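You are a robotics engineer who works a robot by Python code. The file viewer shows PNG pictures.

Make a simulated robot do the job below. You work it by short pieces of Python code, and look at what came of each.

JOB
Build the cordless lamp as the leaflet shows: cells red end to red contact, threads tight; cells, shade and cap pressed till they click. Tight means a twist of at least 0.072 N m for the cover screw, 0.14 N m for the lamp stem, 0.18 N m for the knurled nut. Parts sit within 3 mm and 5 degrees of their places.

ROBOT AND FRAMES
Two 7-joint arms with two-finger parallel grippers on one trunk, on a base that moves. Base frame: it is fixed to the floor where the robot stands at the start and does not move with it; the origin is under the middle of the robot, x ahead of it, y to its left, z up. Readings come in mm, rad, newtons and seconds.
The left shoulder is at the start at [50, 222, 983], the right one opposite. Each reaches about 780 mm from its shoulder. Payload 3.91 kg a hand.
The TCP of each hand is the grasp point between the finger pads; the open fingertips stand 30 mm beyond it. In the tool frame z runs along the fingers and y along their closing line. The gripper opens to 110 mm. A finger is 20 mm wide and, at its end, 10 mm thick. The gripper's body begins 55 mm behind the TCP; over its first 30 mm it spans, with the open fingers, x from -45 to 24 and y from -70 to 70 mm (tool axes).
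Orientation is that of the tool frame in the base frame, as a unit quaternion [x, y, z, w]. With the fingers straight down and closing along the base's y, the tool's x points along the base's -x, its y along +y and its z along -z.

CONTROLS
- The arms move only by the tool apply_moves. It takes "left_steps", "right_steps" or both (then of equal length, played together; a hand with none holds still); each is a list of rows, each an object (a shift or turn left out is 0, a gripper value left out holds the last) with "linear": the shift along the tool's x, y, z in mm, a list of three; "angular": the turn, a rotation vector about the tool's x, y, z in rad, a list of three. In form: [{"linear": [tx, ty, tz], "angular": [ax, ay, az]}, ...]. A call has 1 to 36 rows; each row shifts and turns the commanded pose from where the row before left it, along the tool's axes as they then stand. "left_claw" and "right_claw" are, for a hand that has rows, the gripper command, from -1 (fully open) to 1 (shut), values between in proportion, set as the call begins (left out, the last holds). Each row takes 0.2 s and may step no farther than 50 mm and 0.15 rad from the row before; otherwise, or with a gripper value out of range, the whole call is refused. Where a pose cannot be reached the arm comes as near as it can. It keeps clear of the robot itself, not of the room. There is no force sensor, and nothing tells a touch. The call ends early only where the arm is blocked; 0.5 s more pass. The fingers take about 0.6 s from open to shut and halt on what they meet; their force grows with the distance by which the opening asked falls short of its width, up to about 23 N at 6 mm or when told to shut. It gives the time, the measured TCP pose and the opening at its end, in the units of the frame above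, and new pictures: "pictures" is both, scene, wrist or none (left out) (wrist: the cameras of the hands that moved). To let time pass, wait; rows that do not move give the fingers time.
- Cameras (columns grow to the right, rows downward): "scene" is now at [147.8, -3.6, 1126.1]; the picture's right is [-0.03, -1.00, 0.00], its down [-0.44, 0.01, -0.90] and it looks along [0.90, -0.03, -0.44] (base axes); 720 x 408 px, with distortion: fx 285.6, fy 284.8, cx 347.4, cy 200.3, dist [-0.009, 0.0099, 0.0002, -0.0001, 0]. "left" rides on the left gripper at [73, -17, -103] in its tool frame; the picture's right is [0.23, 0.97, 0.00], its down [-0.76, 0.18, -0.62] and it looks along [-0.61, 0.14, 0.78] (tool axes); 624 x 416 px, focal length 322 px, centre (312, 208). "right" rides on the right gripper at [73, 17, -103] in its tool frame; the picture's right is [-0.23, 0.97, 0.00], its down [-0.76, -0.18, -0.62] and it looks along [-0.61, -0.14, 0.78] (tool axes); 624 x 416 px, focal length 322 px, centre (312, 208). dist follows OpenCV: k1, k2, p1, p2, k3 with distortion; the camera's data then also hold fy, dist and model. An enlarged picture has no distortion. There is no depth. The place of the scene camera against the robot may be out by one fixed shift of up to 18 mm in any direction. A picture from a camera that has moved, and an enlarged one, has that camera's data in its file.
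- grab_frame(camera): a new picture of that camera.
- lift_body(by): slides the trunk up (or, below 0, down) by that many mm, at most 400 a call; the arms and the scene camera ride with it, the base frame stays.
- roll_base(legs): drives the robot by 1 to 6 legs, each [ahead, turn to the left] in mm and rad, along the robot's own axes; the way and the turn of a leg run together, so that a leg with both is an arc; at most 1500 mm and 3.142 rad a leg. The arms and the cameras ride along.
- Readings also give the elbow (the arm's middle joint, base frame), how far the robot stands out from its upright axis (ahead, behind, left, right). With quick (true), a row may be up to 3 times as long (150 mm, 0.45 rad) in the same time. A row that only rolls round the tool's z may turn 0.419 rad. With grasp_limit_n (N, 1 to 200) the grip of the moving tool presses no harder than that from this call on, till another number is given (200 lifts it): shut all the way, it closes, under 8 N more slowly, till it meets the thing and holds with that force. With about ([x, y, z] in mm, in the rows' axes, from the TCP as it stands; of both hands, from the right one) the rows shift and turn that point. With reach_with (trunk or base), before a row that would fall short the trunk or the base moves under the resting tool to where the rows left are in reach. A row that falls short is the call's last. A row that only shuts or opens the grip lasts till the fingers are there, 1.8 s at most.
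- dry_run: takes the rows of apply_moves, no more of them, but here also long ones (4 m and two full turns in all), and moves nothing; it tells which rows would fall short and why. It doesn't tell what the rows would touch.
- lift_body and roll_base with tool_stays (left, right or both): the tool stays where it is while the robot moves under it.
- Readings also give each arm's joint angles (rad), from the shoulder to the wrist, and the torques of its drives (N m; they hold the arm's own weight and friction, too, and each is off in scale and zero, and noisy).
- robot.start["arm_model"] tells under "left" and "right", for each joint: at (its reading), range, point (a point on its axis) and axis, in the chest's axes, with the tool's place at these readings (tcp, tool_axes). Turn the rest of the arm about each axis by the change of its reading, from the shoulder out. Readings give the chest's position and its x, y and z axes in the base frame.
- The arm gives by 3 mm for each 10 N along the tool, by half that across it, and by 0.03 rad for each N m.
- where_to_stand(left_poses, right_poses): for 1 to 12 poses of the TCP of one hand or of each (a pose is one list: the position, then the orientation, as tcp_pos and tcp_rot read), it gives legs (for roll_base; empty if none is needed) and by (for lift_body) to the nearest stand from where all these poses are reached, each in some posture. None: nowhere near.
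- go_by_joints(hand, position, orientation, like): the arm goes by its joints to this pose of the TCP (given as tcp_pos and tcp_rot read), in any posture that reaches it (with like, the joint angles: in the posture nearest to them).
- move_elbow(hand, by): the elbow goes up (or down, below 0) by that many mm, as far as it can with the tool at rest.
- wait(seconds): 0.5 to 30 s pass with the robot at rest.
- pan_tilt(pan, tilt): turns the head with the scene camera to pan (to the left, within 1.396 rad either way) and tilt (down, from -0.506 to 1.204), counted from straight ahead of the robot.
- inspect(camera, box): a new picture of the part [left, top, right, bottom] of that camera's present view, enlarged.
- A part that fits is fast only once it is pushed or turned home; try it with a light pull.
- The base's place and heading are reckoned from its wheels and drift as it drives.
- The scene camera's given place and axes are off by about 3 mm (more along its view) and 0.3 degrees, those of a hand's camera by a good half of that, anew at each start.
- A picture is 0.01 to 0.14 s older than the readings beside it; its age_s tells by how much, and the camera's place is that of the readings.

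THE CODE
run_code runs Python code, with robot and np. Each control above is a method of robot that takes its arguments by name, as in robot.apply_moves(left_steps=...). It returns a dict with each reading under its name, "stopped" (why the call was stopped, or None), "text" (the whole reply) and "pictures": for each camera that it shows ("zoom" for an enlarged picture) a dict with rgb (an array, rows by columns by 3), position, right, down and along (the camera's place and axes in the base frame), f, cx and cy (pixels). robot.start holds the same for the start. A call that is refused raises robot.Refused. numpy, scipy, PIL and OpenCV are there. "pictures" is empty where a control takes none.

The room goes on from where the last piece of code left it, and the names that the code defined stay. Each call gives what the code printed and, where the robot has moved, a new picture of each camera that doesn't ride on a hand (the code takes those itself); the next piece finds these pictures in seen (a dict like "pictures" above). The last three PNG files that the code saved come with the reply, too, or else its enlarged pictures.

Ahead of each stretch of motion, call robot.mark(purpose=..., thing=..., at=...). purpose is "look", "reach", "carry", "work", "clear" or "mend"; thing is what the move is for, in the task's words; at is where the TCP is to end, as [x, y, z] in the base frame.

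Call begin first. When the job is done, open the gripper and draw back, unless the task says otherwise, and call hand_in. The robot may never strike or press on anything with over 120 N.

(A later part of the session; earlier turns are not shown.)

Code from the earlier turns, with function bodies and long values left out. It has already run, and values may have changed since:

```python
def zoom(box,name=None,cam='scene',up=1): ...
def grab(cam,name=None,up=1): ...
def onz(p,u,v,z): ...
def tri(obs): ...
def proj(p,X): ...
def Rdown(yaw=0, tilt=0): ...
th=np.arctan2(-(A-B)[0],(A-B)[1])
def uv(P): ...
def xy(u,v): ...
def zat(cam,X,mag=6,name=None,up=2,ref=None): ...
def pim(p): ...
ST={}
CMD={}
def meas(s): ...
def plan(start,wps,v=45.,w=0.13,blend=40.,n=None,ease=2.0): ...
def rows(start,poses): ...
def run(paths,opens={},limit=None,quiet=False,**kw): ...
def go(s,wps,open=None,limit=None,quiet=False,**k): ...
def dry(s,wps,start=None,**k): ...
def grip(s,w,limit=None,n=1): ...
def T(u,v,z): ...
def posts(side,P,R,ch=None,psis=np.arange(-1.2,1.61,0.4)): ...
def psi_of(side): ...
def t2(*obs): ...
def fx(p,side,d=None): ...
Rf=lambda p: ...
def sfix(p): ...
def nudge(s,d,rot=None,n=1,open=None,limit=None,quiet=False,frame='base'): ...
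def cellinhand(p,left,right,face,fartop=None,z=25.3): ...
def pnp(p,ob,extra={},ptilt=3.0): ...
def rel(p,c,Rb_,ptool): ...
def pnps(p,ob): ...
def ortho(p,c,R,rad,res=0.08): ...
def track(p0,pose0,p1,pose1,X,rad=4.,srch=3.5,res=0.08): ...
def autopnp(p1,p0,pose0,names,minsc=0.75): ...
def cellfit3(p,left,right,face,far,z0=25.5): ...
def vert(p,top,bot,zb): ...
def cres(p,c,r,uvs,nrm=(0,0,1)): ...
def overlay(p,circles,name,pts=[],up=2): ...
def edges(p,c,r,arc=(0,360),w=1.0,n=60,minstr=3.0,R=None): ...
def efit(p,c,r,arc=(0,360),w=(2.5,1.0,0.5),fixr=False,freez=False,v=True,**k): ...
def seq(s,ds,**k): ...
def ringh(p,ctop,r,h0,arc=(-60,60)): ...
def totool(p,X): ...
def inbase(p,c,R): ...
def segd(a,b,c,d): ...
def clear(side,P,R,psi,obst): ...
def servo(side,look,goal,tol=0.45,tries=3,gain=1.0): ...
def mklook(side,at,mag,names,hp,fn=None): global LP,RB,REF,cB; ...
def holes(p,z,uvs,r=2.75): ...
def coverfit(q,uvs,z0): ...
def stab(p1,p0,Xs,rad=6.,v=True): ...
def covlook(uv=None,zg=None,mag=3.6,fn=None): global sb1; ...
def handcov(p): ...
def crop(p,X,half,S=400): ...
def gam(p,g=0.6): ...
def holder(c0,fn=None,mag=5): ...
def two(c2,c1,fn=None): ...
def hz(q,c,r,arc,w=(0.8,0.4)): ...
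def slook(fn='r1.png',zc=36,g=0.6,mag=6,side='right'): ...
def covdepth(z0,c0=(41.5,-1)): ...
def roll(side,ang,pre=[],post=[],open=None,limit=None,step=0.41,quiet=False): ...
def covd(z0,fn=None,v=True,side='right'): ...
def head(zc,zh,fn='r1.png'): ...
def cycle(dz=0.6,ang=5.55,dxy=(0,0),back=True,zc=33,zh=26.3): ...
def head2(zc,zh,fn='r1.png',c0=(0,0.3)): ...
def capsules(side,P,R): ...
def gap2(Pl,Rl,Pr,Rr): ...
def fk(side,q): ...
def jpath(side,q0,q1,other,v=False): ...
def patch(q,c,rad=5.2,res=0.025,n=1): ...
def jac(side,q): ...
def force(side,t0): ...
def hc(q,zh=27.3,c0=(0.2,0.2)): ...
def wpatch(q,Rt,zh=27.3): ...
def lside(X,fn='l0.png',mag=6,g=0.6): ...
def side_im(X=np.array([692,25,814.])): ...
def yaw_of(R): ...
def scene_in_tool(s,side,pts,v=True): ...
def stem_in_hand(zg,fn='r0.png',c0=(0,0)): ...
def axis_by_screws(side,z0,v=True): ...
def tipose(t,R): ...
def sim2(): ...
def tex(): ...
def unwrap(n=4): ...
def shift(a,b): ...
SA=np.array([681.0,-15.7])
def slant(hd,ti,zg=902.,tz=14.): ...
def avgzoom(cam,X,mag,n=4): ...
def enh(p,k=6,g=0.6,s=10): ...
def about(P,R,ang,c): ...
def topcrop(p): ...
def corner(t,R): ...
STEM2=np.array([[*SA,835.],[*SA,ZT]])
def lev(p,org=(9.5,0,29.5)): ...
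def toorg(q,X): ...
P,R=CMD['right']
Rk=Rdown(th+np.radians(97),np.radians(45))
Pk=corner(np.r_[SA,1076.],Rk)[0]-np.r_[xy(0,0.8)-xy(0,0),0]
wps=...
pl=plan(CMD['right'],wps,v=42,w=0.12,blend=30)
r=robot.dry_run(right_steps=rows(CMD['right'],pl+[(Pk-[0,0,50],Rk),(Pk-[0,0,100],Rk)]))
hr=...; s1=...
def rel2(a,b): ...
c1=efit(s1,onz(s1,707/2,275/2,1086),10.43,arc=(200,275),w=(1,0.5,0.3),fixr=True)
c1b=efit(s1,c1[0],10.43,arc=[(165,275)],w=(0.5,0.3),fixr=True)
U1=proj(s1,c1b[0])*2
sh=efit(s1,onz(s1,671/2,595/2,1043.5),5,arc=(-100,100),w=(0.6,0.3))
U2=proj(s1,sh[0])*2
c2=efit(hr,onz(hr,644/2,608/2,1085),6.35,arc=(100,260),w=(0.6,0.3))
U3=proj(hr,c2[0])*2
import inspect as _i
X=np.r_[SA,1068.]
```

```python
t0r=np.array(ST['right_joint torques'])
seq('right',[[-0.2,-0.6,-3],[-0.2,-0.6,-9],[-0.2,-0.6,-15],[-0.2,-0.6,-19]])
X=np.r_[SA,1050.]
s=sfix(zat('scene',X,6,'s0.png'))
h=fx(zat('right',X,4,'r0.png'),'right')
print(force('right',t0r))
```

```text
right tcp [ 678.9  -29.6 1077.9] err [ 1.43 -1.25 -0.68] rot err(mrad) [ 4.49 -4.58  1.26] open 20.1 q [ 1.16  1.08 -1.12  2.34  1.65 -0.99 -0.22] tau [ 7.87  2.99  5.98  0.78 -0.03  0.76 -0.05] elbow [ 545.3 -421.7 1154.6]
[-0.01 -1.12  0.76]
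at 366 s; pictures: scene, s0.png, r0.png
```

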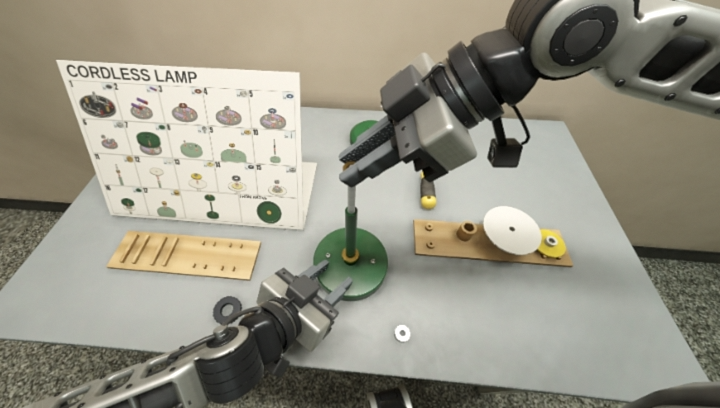

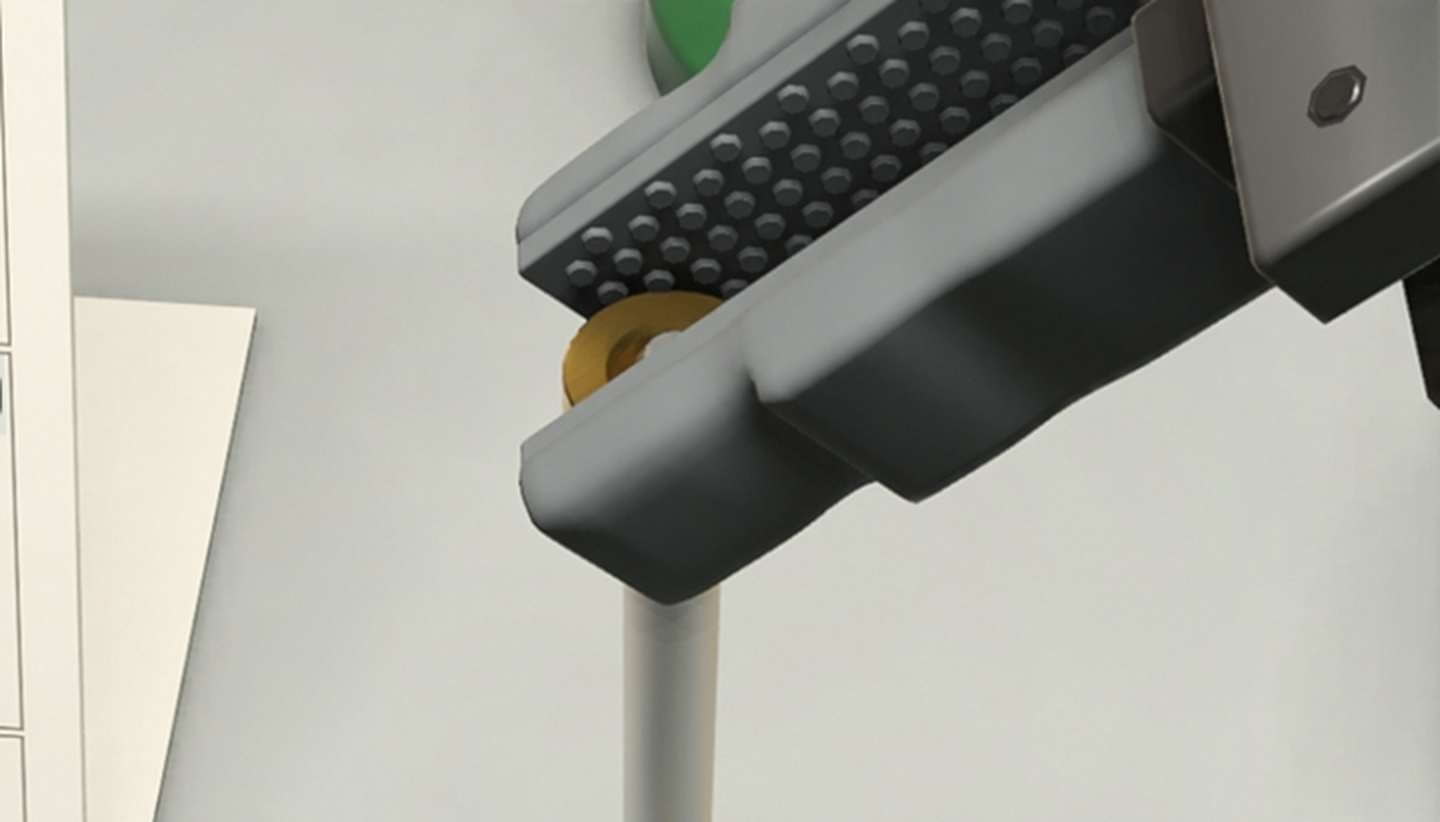

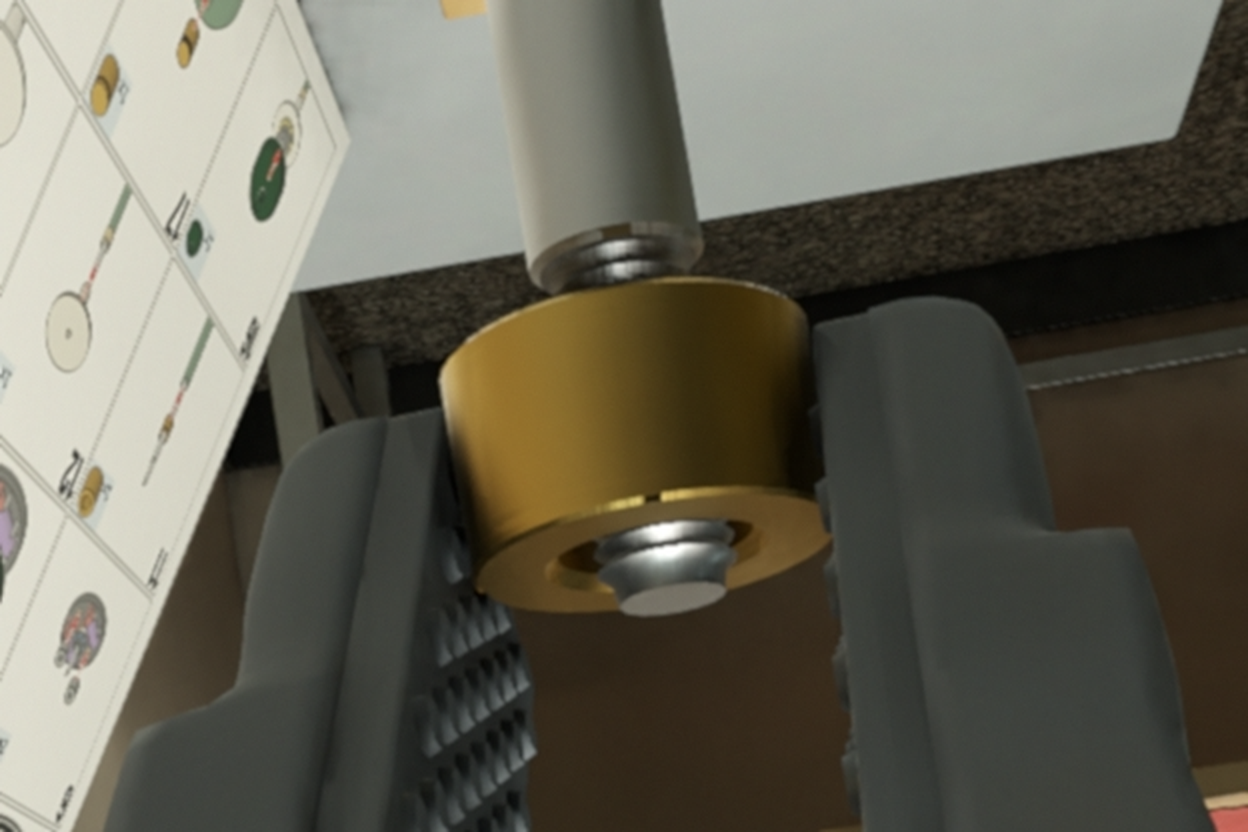

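```python
seq('right',[[-0.4,0.3,-2],[-0.4,0.3,-6],[-0.4,0.3,-11],[-0.4,0.3,-16]])
X=np.r_[SA,1040.]
h=fx(zat('right',X,3,'r0.png'),'right')
print(force('right',t0r))
```

```text
right tcp [ 677.8  -28.8 1063. ] err [ 0.73 -0.75  0.42] rot err(mrad) [ 4.49 -4.58  1.26] open 20.1 q [ 1.16  1.09 -1.18  2.34  1.62 -0.94 -0.24] tau [ 7.23  3.15  6.09  1.06  0.02  0.79 -0.14] elbow [ 544.4 -424.8 1157.1]
[-0.37 -0.91  0.74]
at 367 s; pictures: scene, r0.png
```

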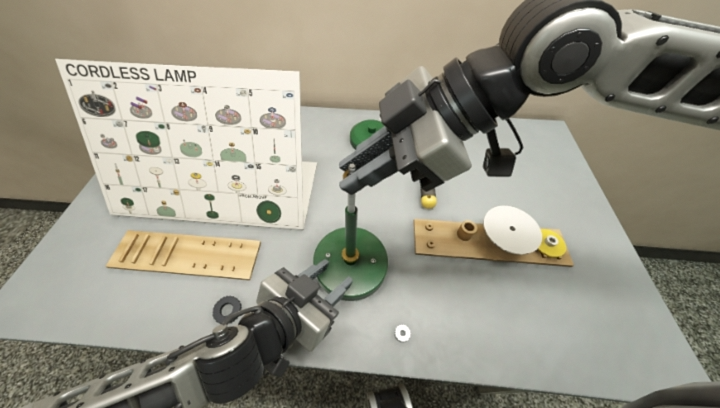

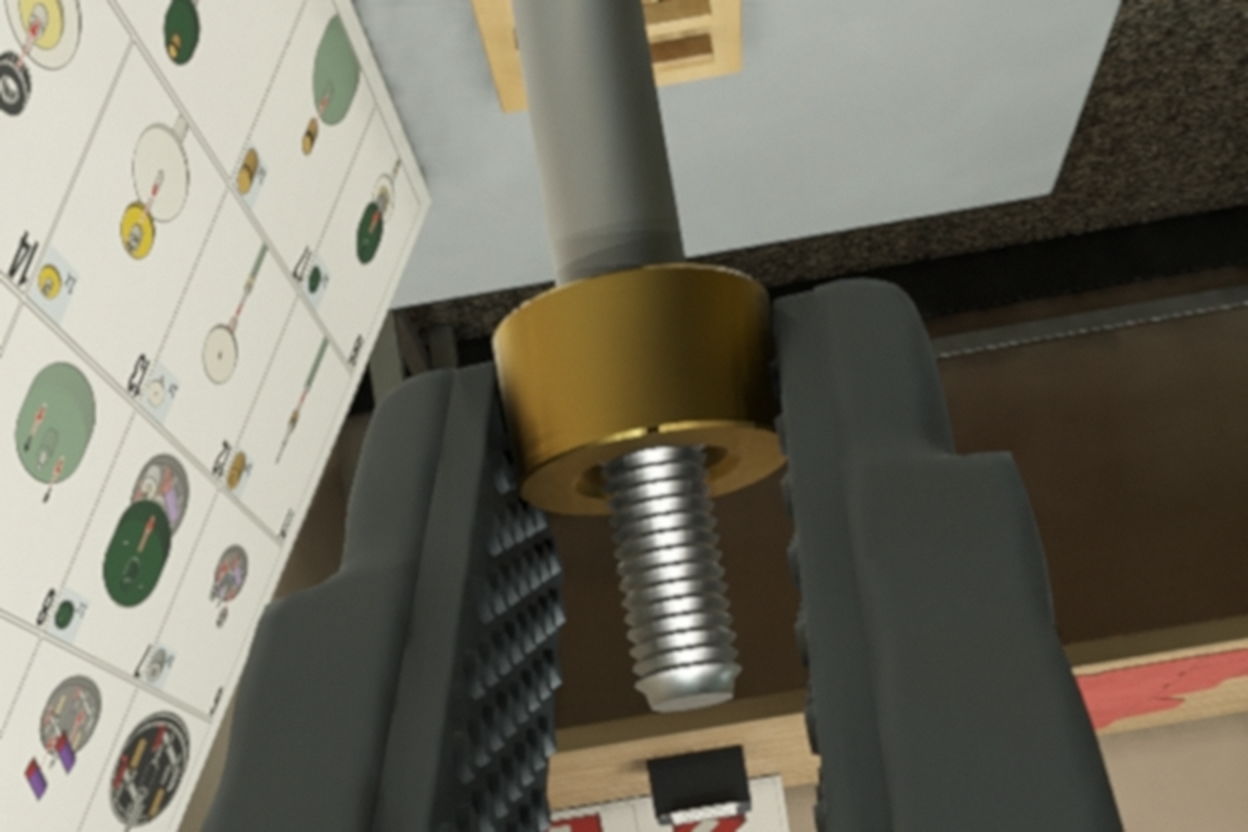

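```python
P,R=CMD['right']
dry('right',[(P+[0,0,-61],R)],v=15)
go('right',[(P+[-0.1,0.1,-58],R)],v=15)
X=np.r_[SA,978.]
h=fx(zat('right',X,3,'r0.png'),'right')
print(force('right',t0r))
```

```text
7 every row is in reach
right tcp [ 679.4  -29.4 1004.5] err [ 2.43 -1.45 -0.08] rot err(mrad) [-3.82 -3.41 -0.19] open 20.1 q [ 1.03  1.08 -1.26  2.3   1.48 -0.85 -0.3 ] tau [ 8.29  2.47  5.67  2.31 -0.02  0.81 -0.04] elbow [ 539.3 -424.7 1135.3]
[-1.34 -0.57  1.55]
at 369 s; pictures: scene, r0.png
```

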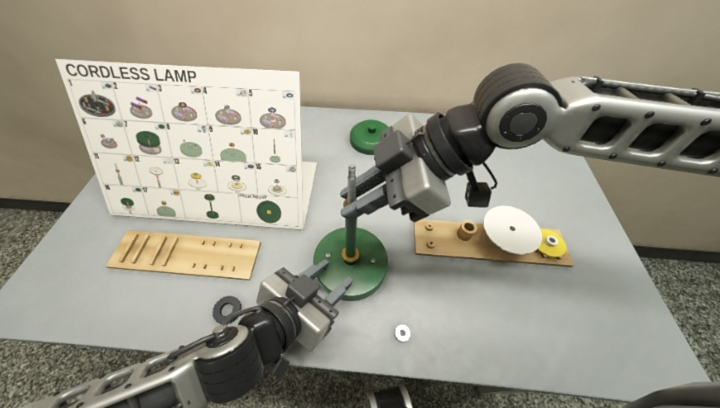

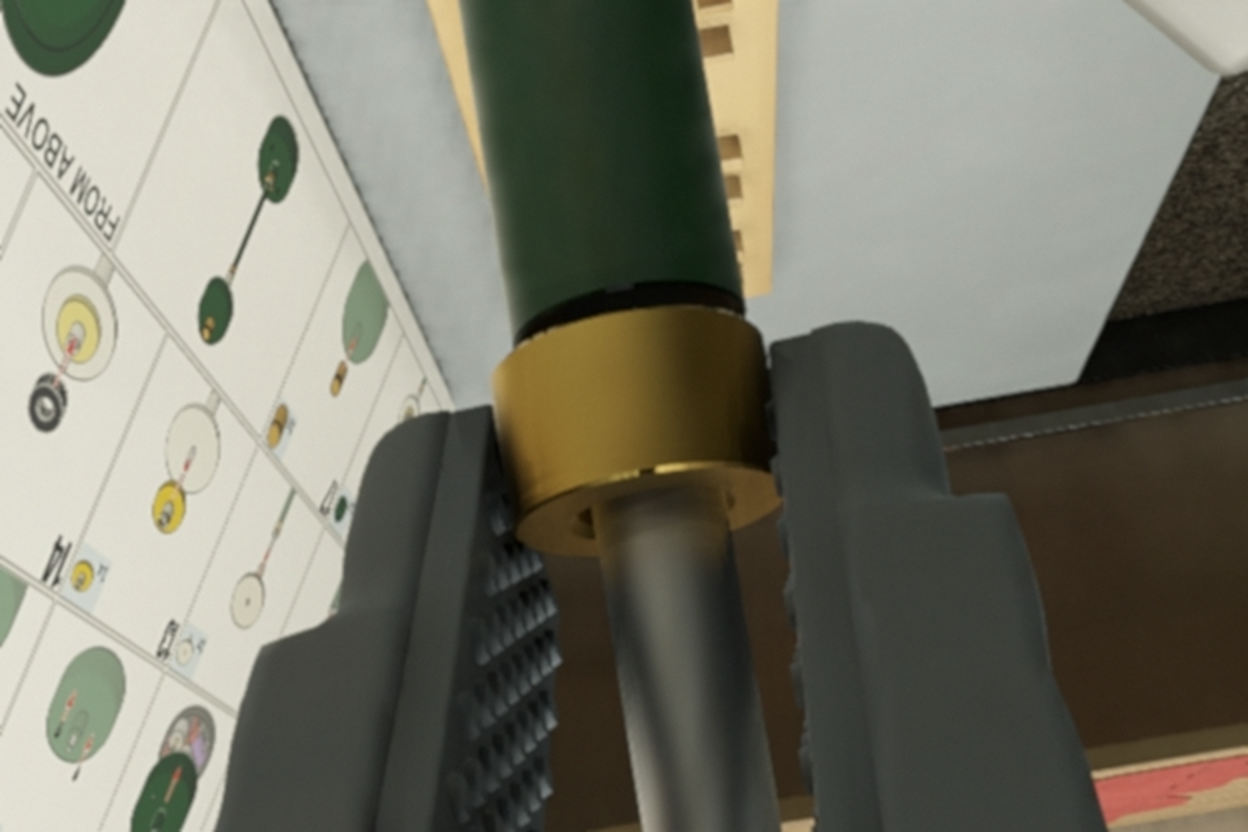

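```python
seq('right',[[0.9,-0.5,-1.2],[1.0,-0.6,-2.6]])
print(force('right',t0r))
robot.mark(purpose='clear',thing='collar',at=[float(x) for x in CMD['right'][0]])
grip('right',45)
X=np.r_[SA,978.]
h=fx(zat('right',X,3,None),'right')
sd=sfix(zat('scene',T(262,-170,815),6,'s0.png'))
pim(h).save('r0.png')
z=zoom([140,160,310,226],'s1.png','scene',2)
```

```text
right tcp [ 678.6  -28.8 1002.7] err [ 0.63 -0.25  0.72] rot err(mrad) [ 3.29 -3.18  1.76] open 20.1 q [ 1.02  1.08 -1.26  2.3   1.48 -0.84 -0.31] tau [ 7.11  4.13  5.95  0.88 -0.23  0.64 -0.11] elbow [ 534.4 -422.2 1133.5]
[ 0.2  -2.64  0.53]
right tcp [ 680.2  -29.3 1003.2] err [ 2.23 -0.75  1.22] rot err(mrad) [ 3.29 -3.18  1.76] open 44.9 q [ 1.02  1.08 -1.26  2.29  1.48 -0.84 -0.31] tau [ 7.87  2.85  5.85  2.33  0.11  0.71 -0.04] elbow [ 534.4 -422.2 1133.5]
at 371 s; pictures: scene, s0.png, r0.png, s1.png
```

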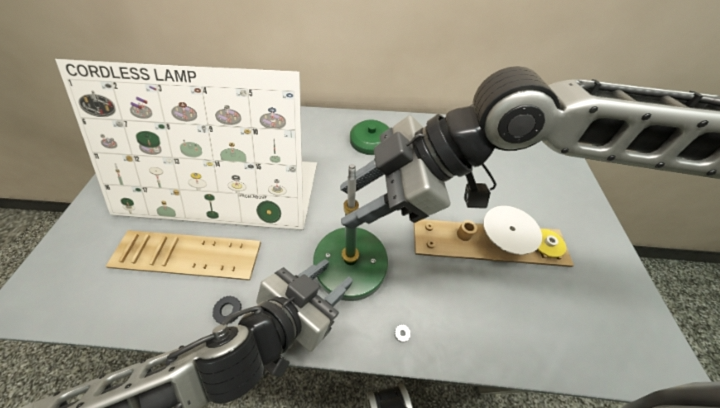

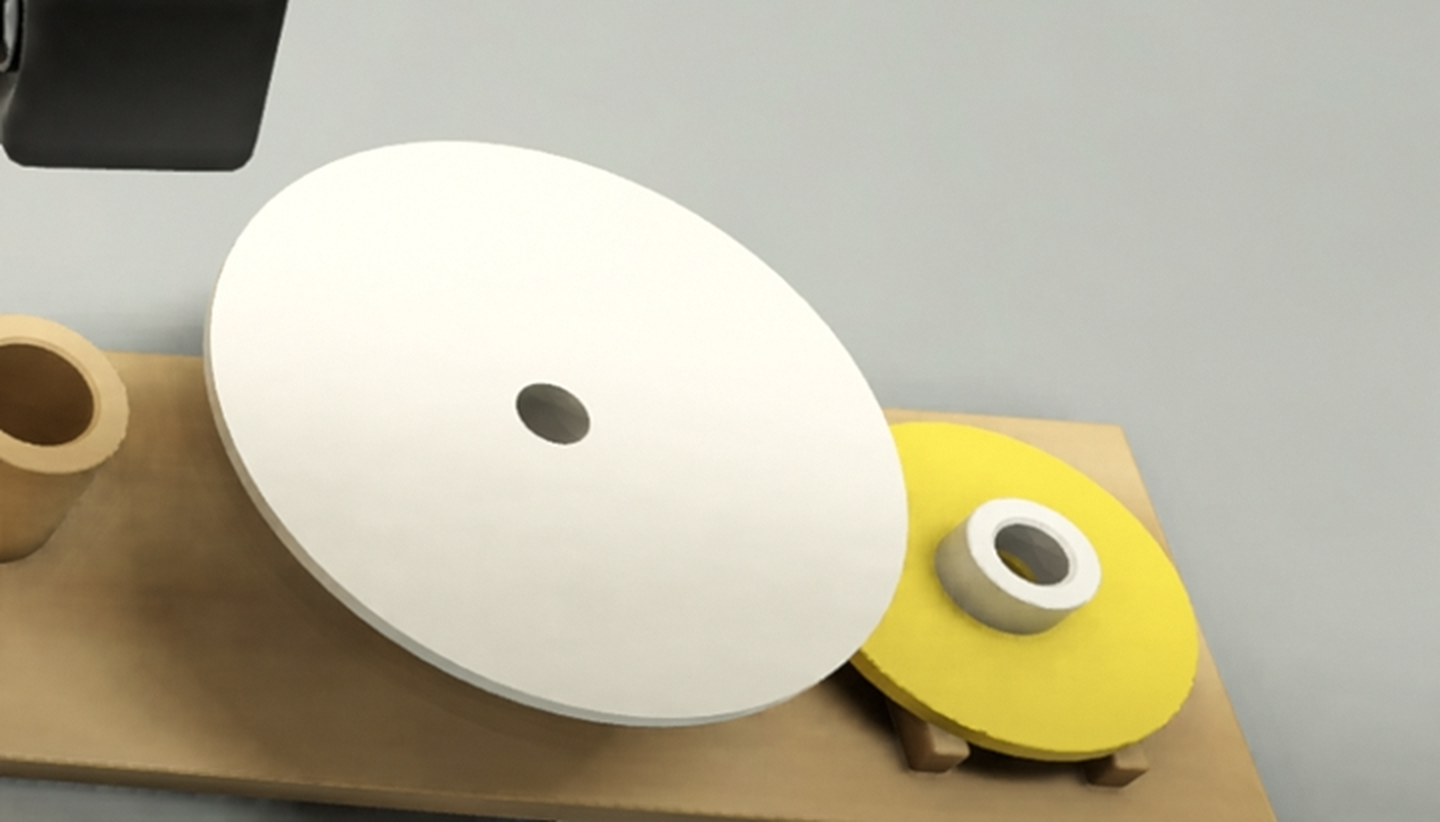

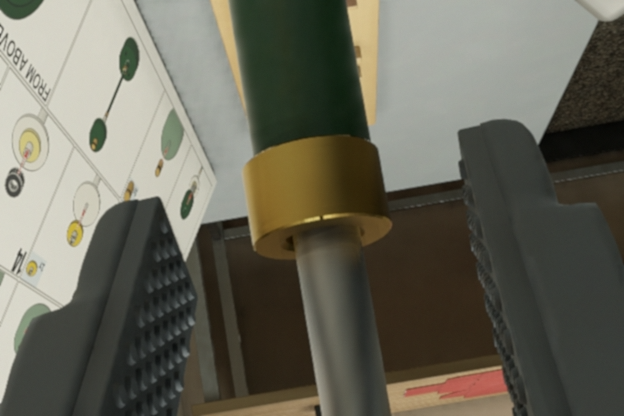

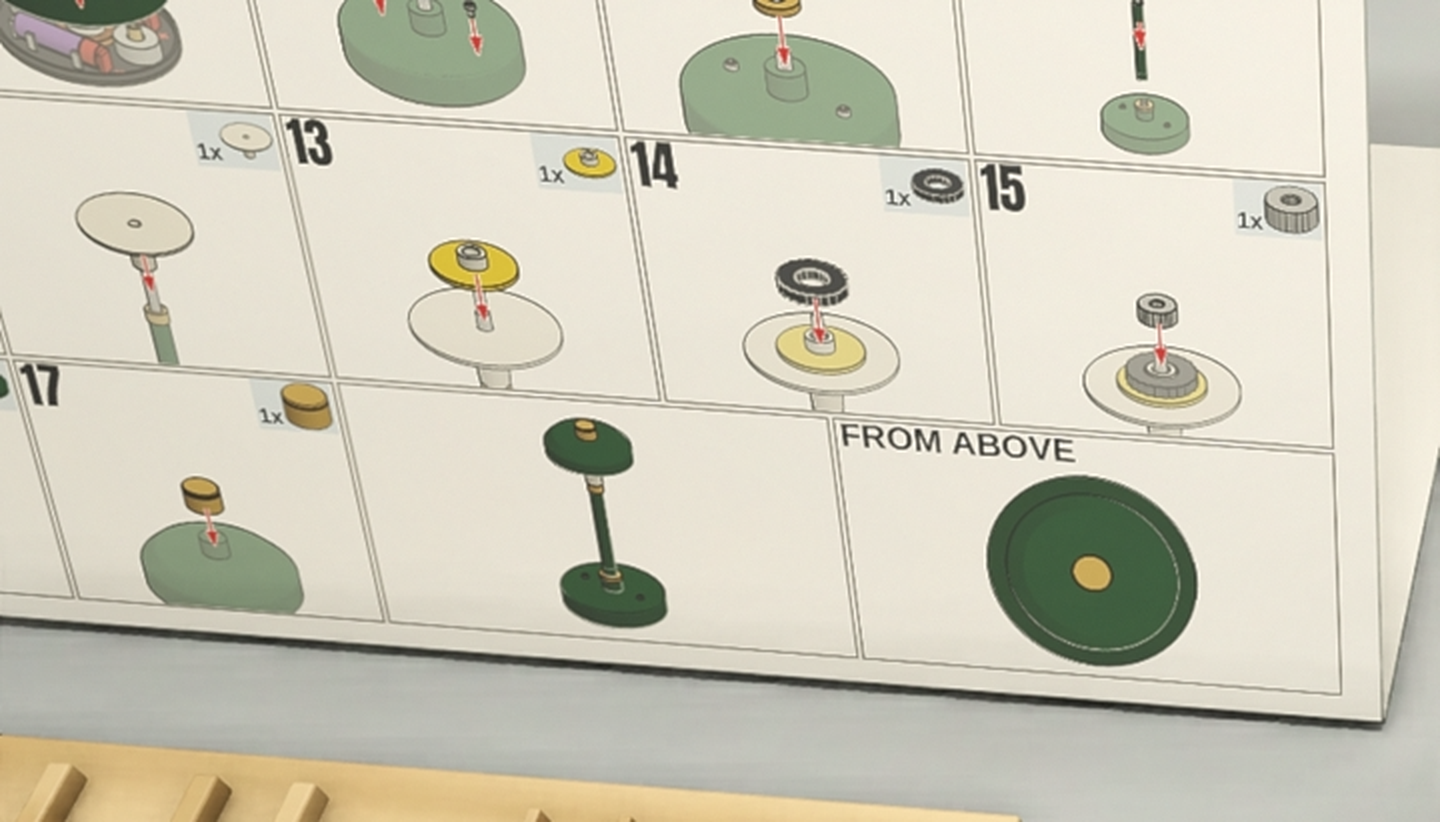

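```python
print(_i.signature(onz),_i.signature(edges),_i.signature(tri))
for z in (820,830,840):
    c0=onz(sd,552/2,413/2,z)
    r0=np.linalg.norm(onz(sd,211/2,320/2,z)-c0)
    c,r=efit(sd,c0,r0,w=(2.,1.,0.5))
    c2,r2=efit(sd,c0,5.4,w=(1.,0.5))
    print(z,uv(c),r,uv(c2),r2)
for z in (800,805,810):
    c0=onz(sd,1033/2,554/2,z)
    c,r=efit(sd,c0,10.5,w=(1.,0.5),arc=(0,360))
    c2,r2=efit(sd,c0,5.6,w=(1.,0.5))
    print(z,uv(c),r,r2)
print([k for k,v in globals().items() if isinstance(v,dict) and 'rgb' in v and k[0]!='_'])
```

```text
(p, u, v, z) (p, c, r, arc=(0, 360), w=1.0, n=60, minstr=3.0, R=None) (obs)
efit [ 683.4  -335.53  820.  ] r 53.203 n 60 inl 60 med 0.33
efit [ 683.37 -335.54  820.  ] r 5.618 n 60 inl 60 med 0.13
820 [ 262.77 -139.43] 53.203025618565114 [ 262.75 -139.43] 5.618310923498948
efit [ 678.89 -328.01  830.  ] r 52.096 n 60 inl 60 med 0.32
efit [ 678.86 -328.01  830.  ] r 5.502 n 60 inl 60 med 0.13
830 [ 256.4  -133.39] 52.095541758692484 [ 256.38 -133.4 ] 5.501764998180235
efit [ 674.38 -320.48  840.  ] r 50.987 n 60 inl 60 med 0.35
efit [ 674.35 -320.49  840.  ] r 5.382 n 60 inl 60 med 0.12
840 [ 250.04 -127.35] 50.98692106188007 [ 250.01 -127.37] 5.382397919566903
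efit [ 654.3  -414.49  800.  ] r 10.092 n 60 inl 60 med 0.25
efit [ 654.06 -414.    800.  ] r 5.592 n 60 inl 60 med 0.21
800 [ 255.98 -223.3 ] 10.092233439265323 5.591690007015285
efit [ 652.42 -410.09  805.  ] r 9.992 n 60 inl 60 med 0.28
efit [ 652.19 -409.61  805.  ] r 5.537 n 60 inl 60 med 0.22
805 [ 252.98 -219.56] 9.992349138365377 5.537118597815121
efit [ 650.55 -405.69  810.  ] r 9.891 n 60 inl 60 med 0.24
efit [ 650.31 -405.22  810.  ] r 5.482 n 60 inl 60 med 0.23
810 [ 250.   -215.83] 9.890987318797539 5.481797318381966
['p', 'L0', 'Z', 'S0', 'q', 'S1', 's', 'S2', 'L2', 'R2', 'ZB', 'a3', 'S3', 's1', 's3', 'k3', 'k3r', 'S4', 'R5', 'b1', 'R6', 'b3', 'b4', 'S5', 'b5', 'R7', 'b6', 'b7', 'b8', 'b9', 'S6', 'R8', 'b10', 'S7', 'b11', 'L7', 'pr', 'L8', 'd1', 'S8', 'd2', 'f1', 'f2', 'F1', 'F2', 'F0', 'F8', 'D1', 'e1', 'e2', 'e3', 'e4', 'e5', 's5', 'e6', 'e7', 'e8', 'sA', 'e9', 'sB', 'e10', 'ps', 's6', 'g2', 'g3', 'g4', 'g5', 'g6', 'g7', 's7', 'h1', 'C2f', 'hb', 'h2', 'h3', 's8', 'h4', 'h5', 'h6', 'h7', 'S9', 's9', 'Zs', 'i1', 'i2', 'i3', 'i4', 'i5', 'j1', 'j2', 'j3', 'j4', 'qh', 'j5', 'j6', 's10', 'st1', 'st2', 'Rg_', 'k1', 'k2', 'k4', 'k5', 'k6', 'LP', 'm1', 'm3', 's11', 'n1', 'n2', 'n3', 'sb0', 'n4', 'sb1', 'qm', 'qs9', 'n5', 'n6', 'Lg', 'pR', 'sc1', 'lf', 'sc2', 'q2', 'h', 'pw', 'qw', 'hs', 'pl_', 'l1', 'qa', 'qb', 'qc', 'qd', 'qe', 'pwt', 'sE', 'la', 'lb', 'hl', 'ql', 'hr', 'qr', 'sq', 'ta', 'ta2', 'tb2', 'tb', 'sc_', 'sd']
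at 371 s; pictures: none, as the robot has not moved
```

```python
DC=np.array([674.8,-321.2,839.])
def rimpose(C,hd,ti=45,tz=15.):
    R=Rdown(th+np.radians(hd),np.radians(ti));return np.array(C,float)-R.apply([0,0,tz]),R
print('psi now',psi_of('right'))
for hd in (60,90):
    print('pick',hd);posts('right',*rimpose(DC-[0,0,1.5],hd),psis=[-0.4,0,0.4,0.8,1.2])
for hd in (105,120):
  for z in (1135,1036):
    print('place',hd,z);posts('right',*rimpose(np.r_[SA,z],hd),psis=[0,0.4,0.8,1.2,1.6])
print([j['range'] for j in robot.start['arm_model']['right']['joints']] if 'joints' in robot.start['arm_model']['right'] else robot.start['arm_model']['right'])
```

```text
psi now (np.float64(-0.16), np.float64(1.7))
pick 60
-0.4 elb [-106. -287. 1023.] [-0.61  0.73  0.45  1.86  1.52 -1.03 -1.11] | [-0.61  0.73  0.45  1.86 -1.62  1.03  2.03]
0 elb [ -77. -333. 1092.] [-0.8   1.02  0.35  1.86  1.78 -0.7  -1.14] | [-0.8   1.02  0.35  1.86 -1.36  0.7   2.  ]
0.4 elb [ -25. -352. 1162.] [-1.07  1.32  0.35  1.86  2.24 -0.41 -1.4 ] | [-1.07  1.32  0.35  1.86 -0.9   0.41  1.74]
0.8 elb [  40. -341. 1220.] [-0.14  1.66 -0.84  1.86  0.21  0.29  0.82]
1.2 elb [ 109. -301. 1259.] [-0.91  1.94 -0.32  1.86  1.09  0.5   0.13]
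pick 90
-0.4 elb [ -34. -295. 1029.] [-0.33  0.88  0.26  1.58  1.71 -1.39 -1.56] | [-0.33  0.88  0.26  1.58 -1.43  1.39  1.58]
0 elb [ -10. -329. 1094.] [-0.41  1.15  0.04  1.58  2.01 -1.12 -1.65] | [-0.41  1.15  0.04  1.58 -1.13  1.12  1.49]
0.4 elb [  31. -339. 1158.] [-0.21  1.43 -0.44  1.58  2.4  -0.89 -1.85] | [-0.21  1.43 -0.44  1.58 -0.74  0.89  1.29]
0.8 elb [  83. -322. 1212.] 
1.2 elb [ 137. -280. 1248.] [-1.14  2.02 -0.08  1.58 -2.78 -0.77 -2.62] | [-1.14  2.02 -0.08  1.58  0.37  0.77  0.52]
place 105 1135
0 elb [ 162. -255. 1248.] [ 1.8   1.07 -1.56  2.23  2.1  -0.94 -0.46] | [ 1.8   1.07 -1.56  2.23 -1.04  0.94  2.68]
0.4 elb [ 134. -243. 1344.] [ 2.42  0.94 -2.28  2.23  2.51 -0.67 -0.8 ] | [ 2.42  0.94 -2.28  2.23 -0.63  0.67  2.35] | [-0.72  2.2   0.86  2.23  2.51 -0.67 -0.8 ] | [-0.72  2.2   0.86  2.23 -0.63  0.67  2.35]
0.8 elb [  98. -194. 1425.] [-0.41  2.49  0.45  2.23  0.04  0.56  1.74]
1.2 elb [  60. -118. 1478.] 
1.6 elb [  26.  -24. 1495.] 
place 105 1036
0 elb [ 163. -256. 1195.] [ 1.47  1.08 -1.57  2.25  1.83 -0.81 -0.51] | [ 1.47  1.08 -1.57  2.25 -1.31  0.81  2.63]
0.4 elb [ 167. -234. 1294.] [ 2.1   0.94 -2.3   2.25  2.2  -0.48 -0.77] | [ 2.1   0.94 -2.3   2.25 -0.94  0.48  2.37] | [-1.04  2.2   0.84  2.25  2.2  -0.48 -0.77] | [-1.04  2.2   0.84  2.25 -0.94  0.48  2.37]
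0.8 elb [ 158. -177. 1377.] [-0.74  2.49  0.43  2.25  0.06  0.31  1.47]
1.2 elb [ 137.  -93. 1432.] 
1.6 elb [ 108.    2. 1449.] 
place 120 1135
0 elb [ 177. -236. 1247.] [ 1.77  0.99 -1.56  2.08  2.29 -1.08 -0.81] | [ 1.77  0.99 -1.56  2.08 -0.85  1.08  2.33]
0.4 elb [ 153. -224. 1340.] [ 2.31  0.88 -2.22  2.08  2.68 -0.87 -1.14] | [ 2.31  0.88 -2.22  2.08 -0.46  0.87  2.  ] | [-0.83  2.26  0.93  2.08  2.68 -0.87 -1.14] | [-0.83  2.26  0.93  2.08 -0.46  0.87  2.  ]
0.8 elb [ 120. -178. 1417.] [-0.52  2.52  0.5   2.08  0.05  0.8   1.53]
1.2 elb [  84. -104. 1468.] 
1.6 elb [  51.  -15. 1484.] 
place 120 1036
0 elb [ 178. -238. 1195.] [ 1.48  1.   -1.58  2.1   2.07 -0.96 -0.9 ] | [ 1.48  1.   -1.58  2.1  -1.07  0.96  2.25]
0.4 elb [ 181. -217. 1290.] [ 2.03  0.88 -2.24  2.1   2.48 -0.69 -1.21] | [ 2.03  0.88 -2.24  2.1  -0.66  0.69  1.94] | [-1.11  2.26  0.91  2.1   2.48 -0.69 -1.21] | [-1.11  2.26  0.91  2.1  -0.66  0.69  1.94]
0.8 elb [ 170. -162. 1370.] [-0.81  2.52  0.49  2.1  -0.    0.57  1.37]
1.2 elb [ 149.  -83. 1422.] 
1.6 elb [ 121.    8. 1438.] 
{'at': [-0.30386, 2.48989, 0.76114, 1.63328, -0.68295, 1.70588, -2.50996], 'range': [[-1.15192, 2.96706], [-0.40143, 2.56563], [-2.56563, 2.56563], [0.03491, 2.51327], [-2.86234, 2.86234], [-2.00713, 2.00713], [-3.00197, 3.00197]], 'point': [[50.0, -157.8, 0.0], [50.0, -222.2, 0.0], [71.2, -276.4, 67.7], [137.1, -391.8, 229.4], [216.6, -349.3, 257.2], [373.2, -234.7, 283.6], [373.2, -234.7, 228.6]], 'axis': [[0.0, -1.0, 0.0], [-0.9542, 0.0, 0.2993], [0.2379, -0.6066, 0.7586], [-0.5267, 0.5756, 0.6255], [0.7996, 0.5852, 0.1348], [-0.5906, 0.807, 0.0003], [-0.0001, 0.0002, -1.0]], 'slides': [False, False, False, False, False, False, False], 'tcp': [373.2, -234.6, 93.6], 'tool_axes': [[-1.0, -0.0001, 0.0001], [-0.0001, 1.0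, 0.0002], [-0.0001, 0.0002, -1.0]]}
at 371 s; pictures: none, as the robot has not moved
```

```python
P,R=CMD['right'];hdir=R.apply([0,0,1]);hdir[2]=0;hdir/=np.linalg.norm(hdir)
Pg,Rg=rimpose(DC-[0,0,1.5],70)
Pp=Pg-Rg.apply([0,0,45])
wps=[(P-70*hdir,R),(Pp+[0,10,25],Rg),(Pp,Rg)]
dry('right',wps+[(Pg,Rg)])
robot.mark(purpose='reach',thing='diffuser',at=[float(x) for x in Pg])
go('right',wps,open=110)
hd1=fx(grab('right','r0.png',2),'right')
sd2=sfix(zat('scene',DC,4,'s0.png'))
```

```text
12 every row is in reach
right tcp [ 651.3 -356.6  880.1] err [ 1.2  -0.9   0.17] rot err(mrad) [ 0.11 -2.74  4.02] open 109.7 q [ 0.86  1.73 -1.69  1.79  2.81 -0.57 -1.95] tau [ 3.27  8.16  5.24  0.85  0.25 -0.12 -0.11] elbow [ 376.  -470.3 1224.5]
at 373 s; pictures: scene, r0.png, s0.png
```

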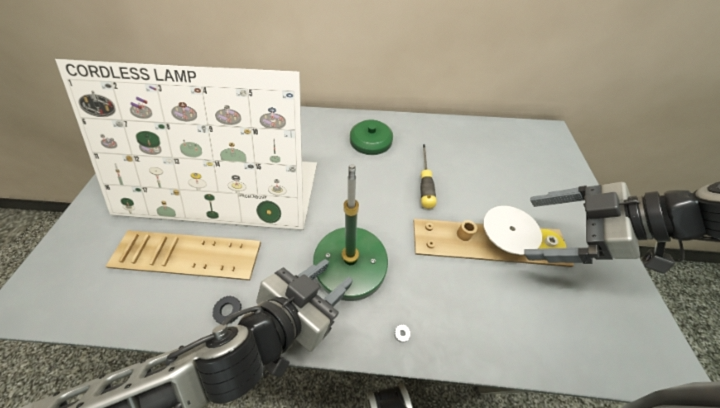

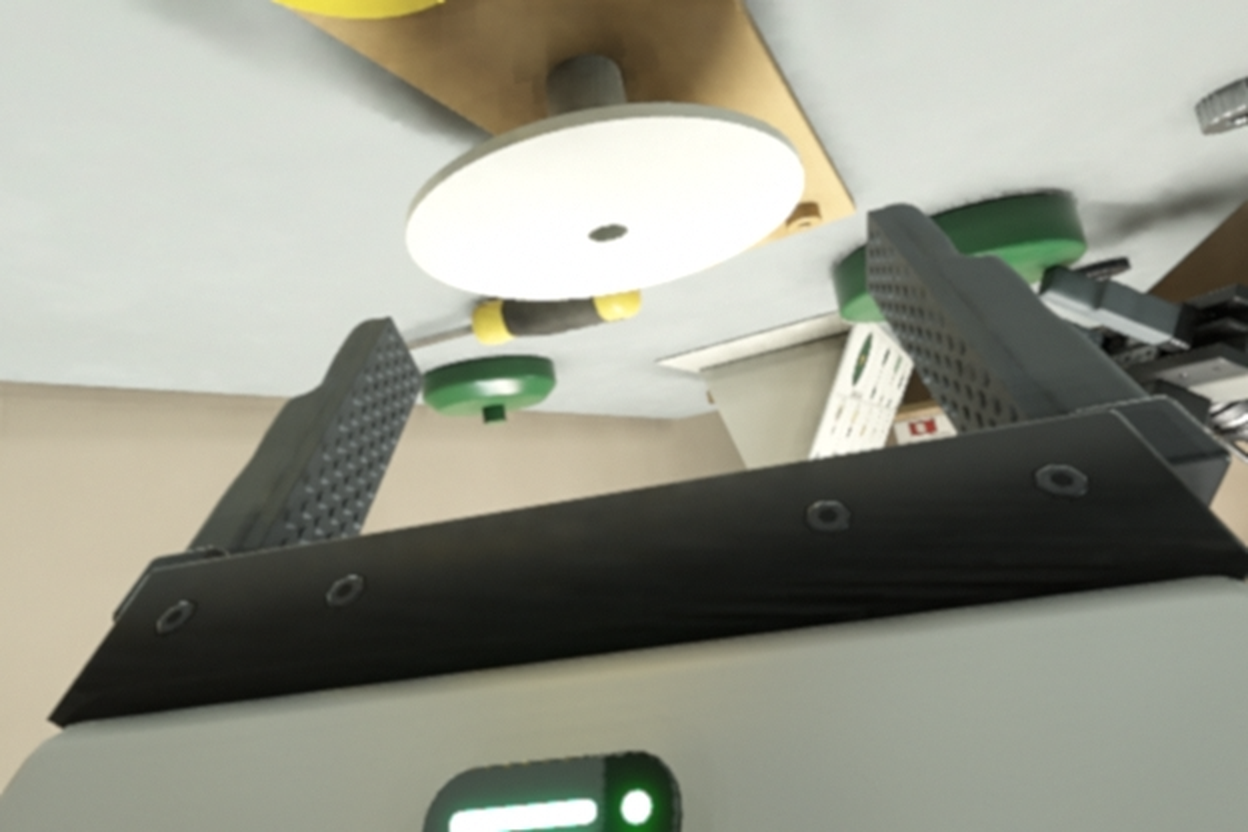

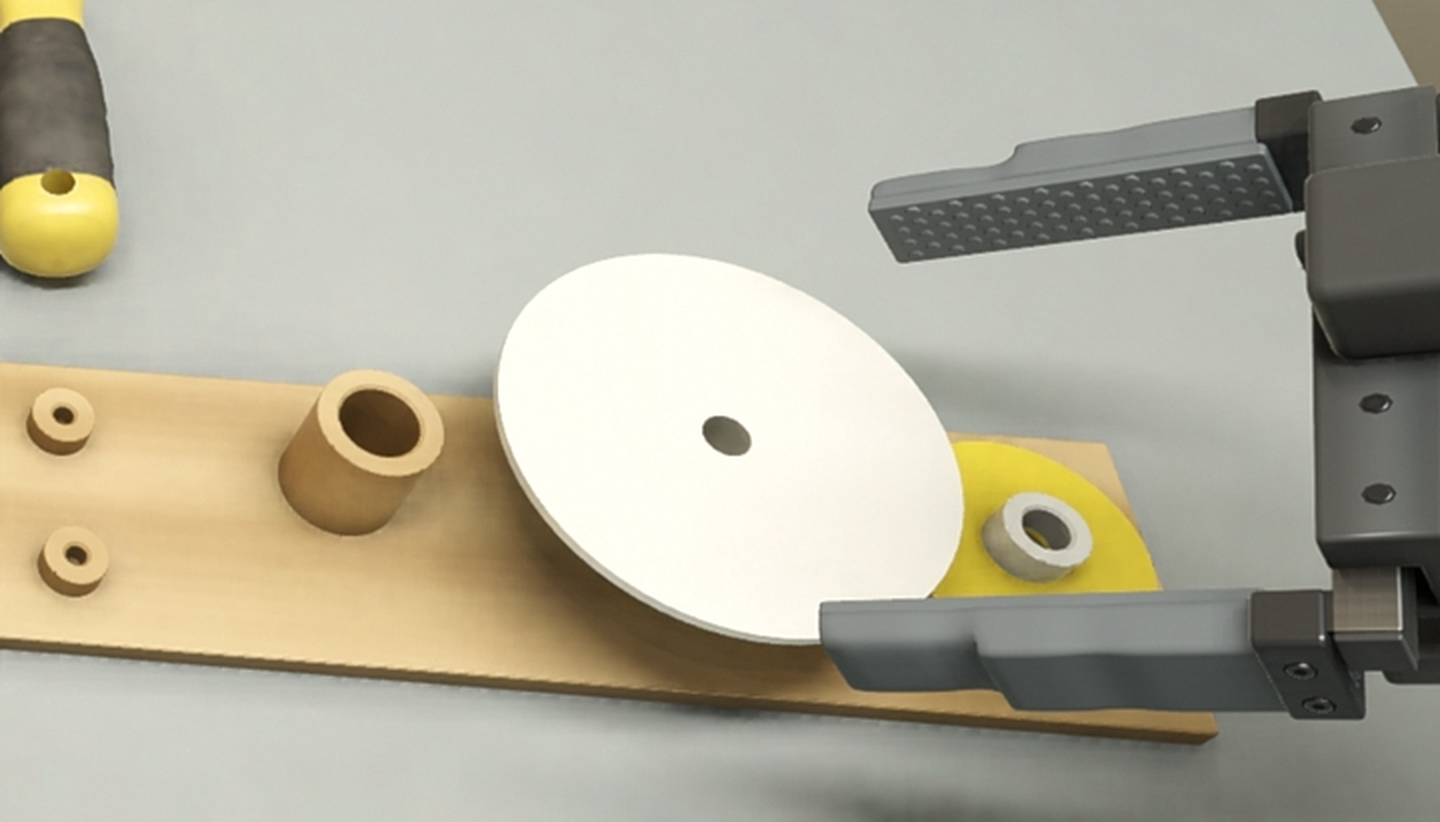

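```python
print(t2((hd1,608,233),(sd2,727,436)))
hz1=fx(zat('right',DC-[0,0,15],2.5,'r0.png'),'right')
for z in (835,838,841):
    c0=onz(hd1,608/2,233/2,z)
    c,r=efit(hz1,c0,51*np.linalg.norm(c0-hd1['position'])/np.linalg.norm(DC-hd1['position']),w=(2,1,0.5),v=False)
    cs,rs=efit(sd,onz(sd,552/2,413/2,z),51.2,v=False)
    print(z,c,r,cs,rs)
print(psi_of('right'))
```

```text
(array([ 678.4 , -327.15,  831.34]), [0.11, 0.11])
835 [ 672.86 -333.34  835.  ] 50.14058052140916 [ 676.63 -324.25  835.  ] 51.542210953071496
838 [ 668.05 -338.61  838.  ] 47.91185116570702 [ 675.28 -321.99  838.  ] 51.20995189036344
841 [ 663.24 -343.88  841.  ] 45.68899770825825 [ 673.93 -319.73  841.  ] 50.87670495390966
(np.float64(0.66), np.float64(1.2))
at 373 s; pictures: r0.png
```

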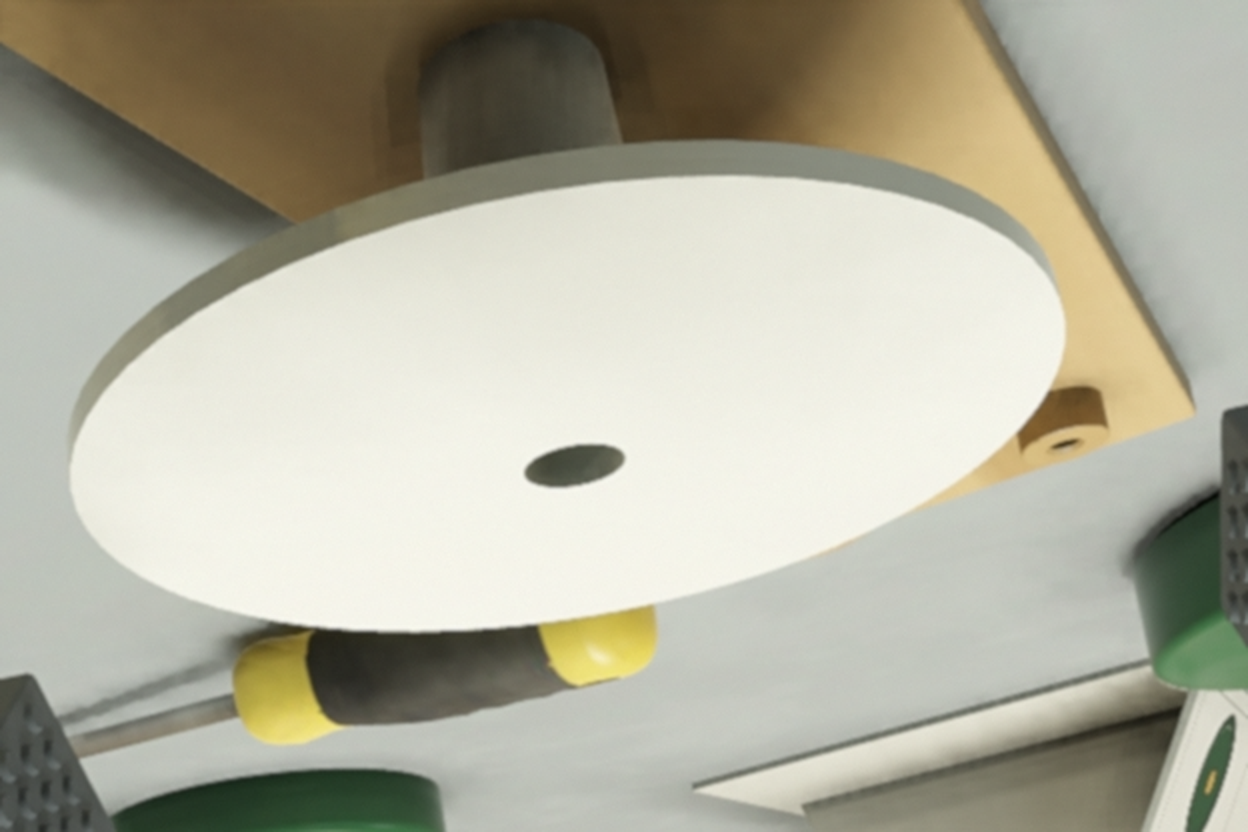

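```python
c,r=efit(hz1,onz(hd1,608/2,233/2,832.),52.2,w=(2,1,0.5))
DC=np.array([678.2,-327.2,831.7])
Pg,Rg=rimpose(DC-[0,0,1.5],70)
print('lateral',Rg.inv().apply(c-Pg), Rg.inv().apply(meas('right')[0]-Pg))
wps=[(Pg-Rg.apply([0,0,30]),Rg),(Pg,Rg)]
dry('right',wps,v=18,blend=8)
robot.mark(purpose='reach',thing='diffuser',at=[float(x) for x in Pg])
go('right',wps,v=18,blend=8)
hd2=fx(grab('right','r0.png',2),'right')
c,r=efit(hd2,DC,52,w=(3,1.5,0.7));print('in tool',totool(hd2,c))
sd2=sfix(zat('scene',DC,4,'s0.png'))
```

```text
efit [ 677.67 -328.07  832.  ] r 52.368 n 60 inl 54 med 0.55
lateral [-0.55 -0.07 13.01] [ -7.31   4.76 -48.26]
5 every row is in reach
right tcp [ 674.1 -335.8  841. ] err [2.07 0.02 0.19] rot err(mrad) [-2.05 -0.91  1.2 ] open 109.7 q [ 0.85  1.57 -1.72  1.71  2.86 -0.48 -1.99] tau [ 3.73  8.18  5.14  0.84  0.26 -0.2  -0.09] elbow [ 412.8 -471.  1197.6]
efit [ 678.32 -325.54  831.7 ] r 53.102 n 58 inl 55 med 0.52
in tool [-1.69  2.22 13.66]
at 374 s; pictures: scene, r0.png, s0.png
```

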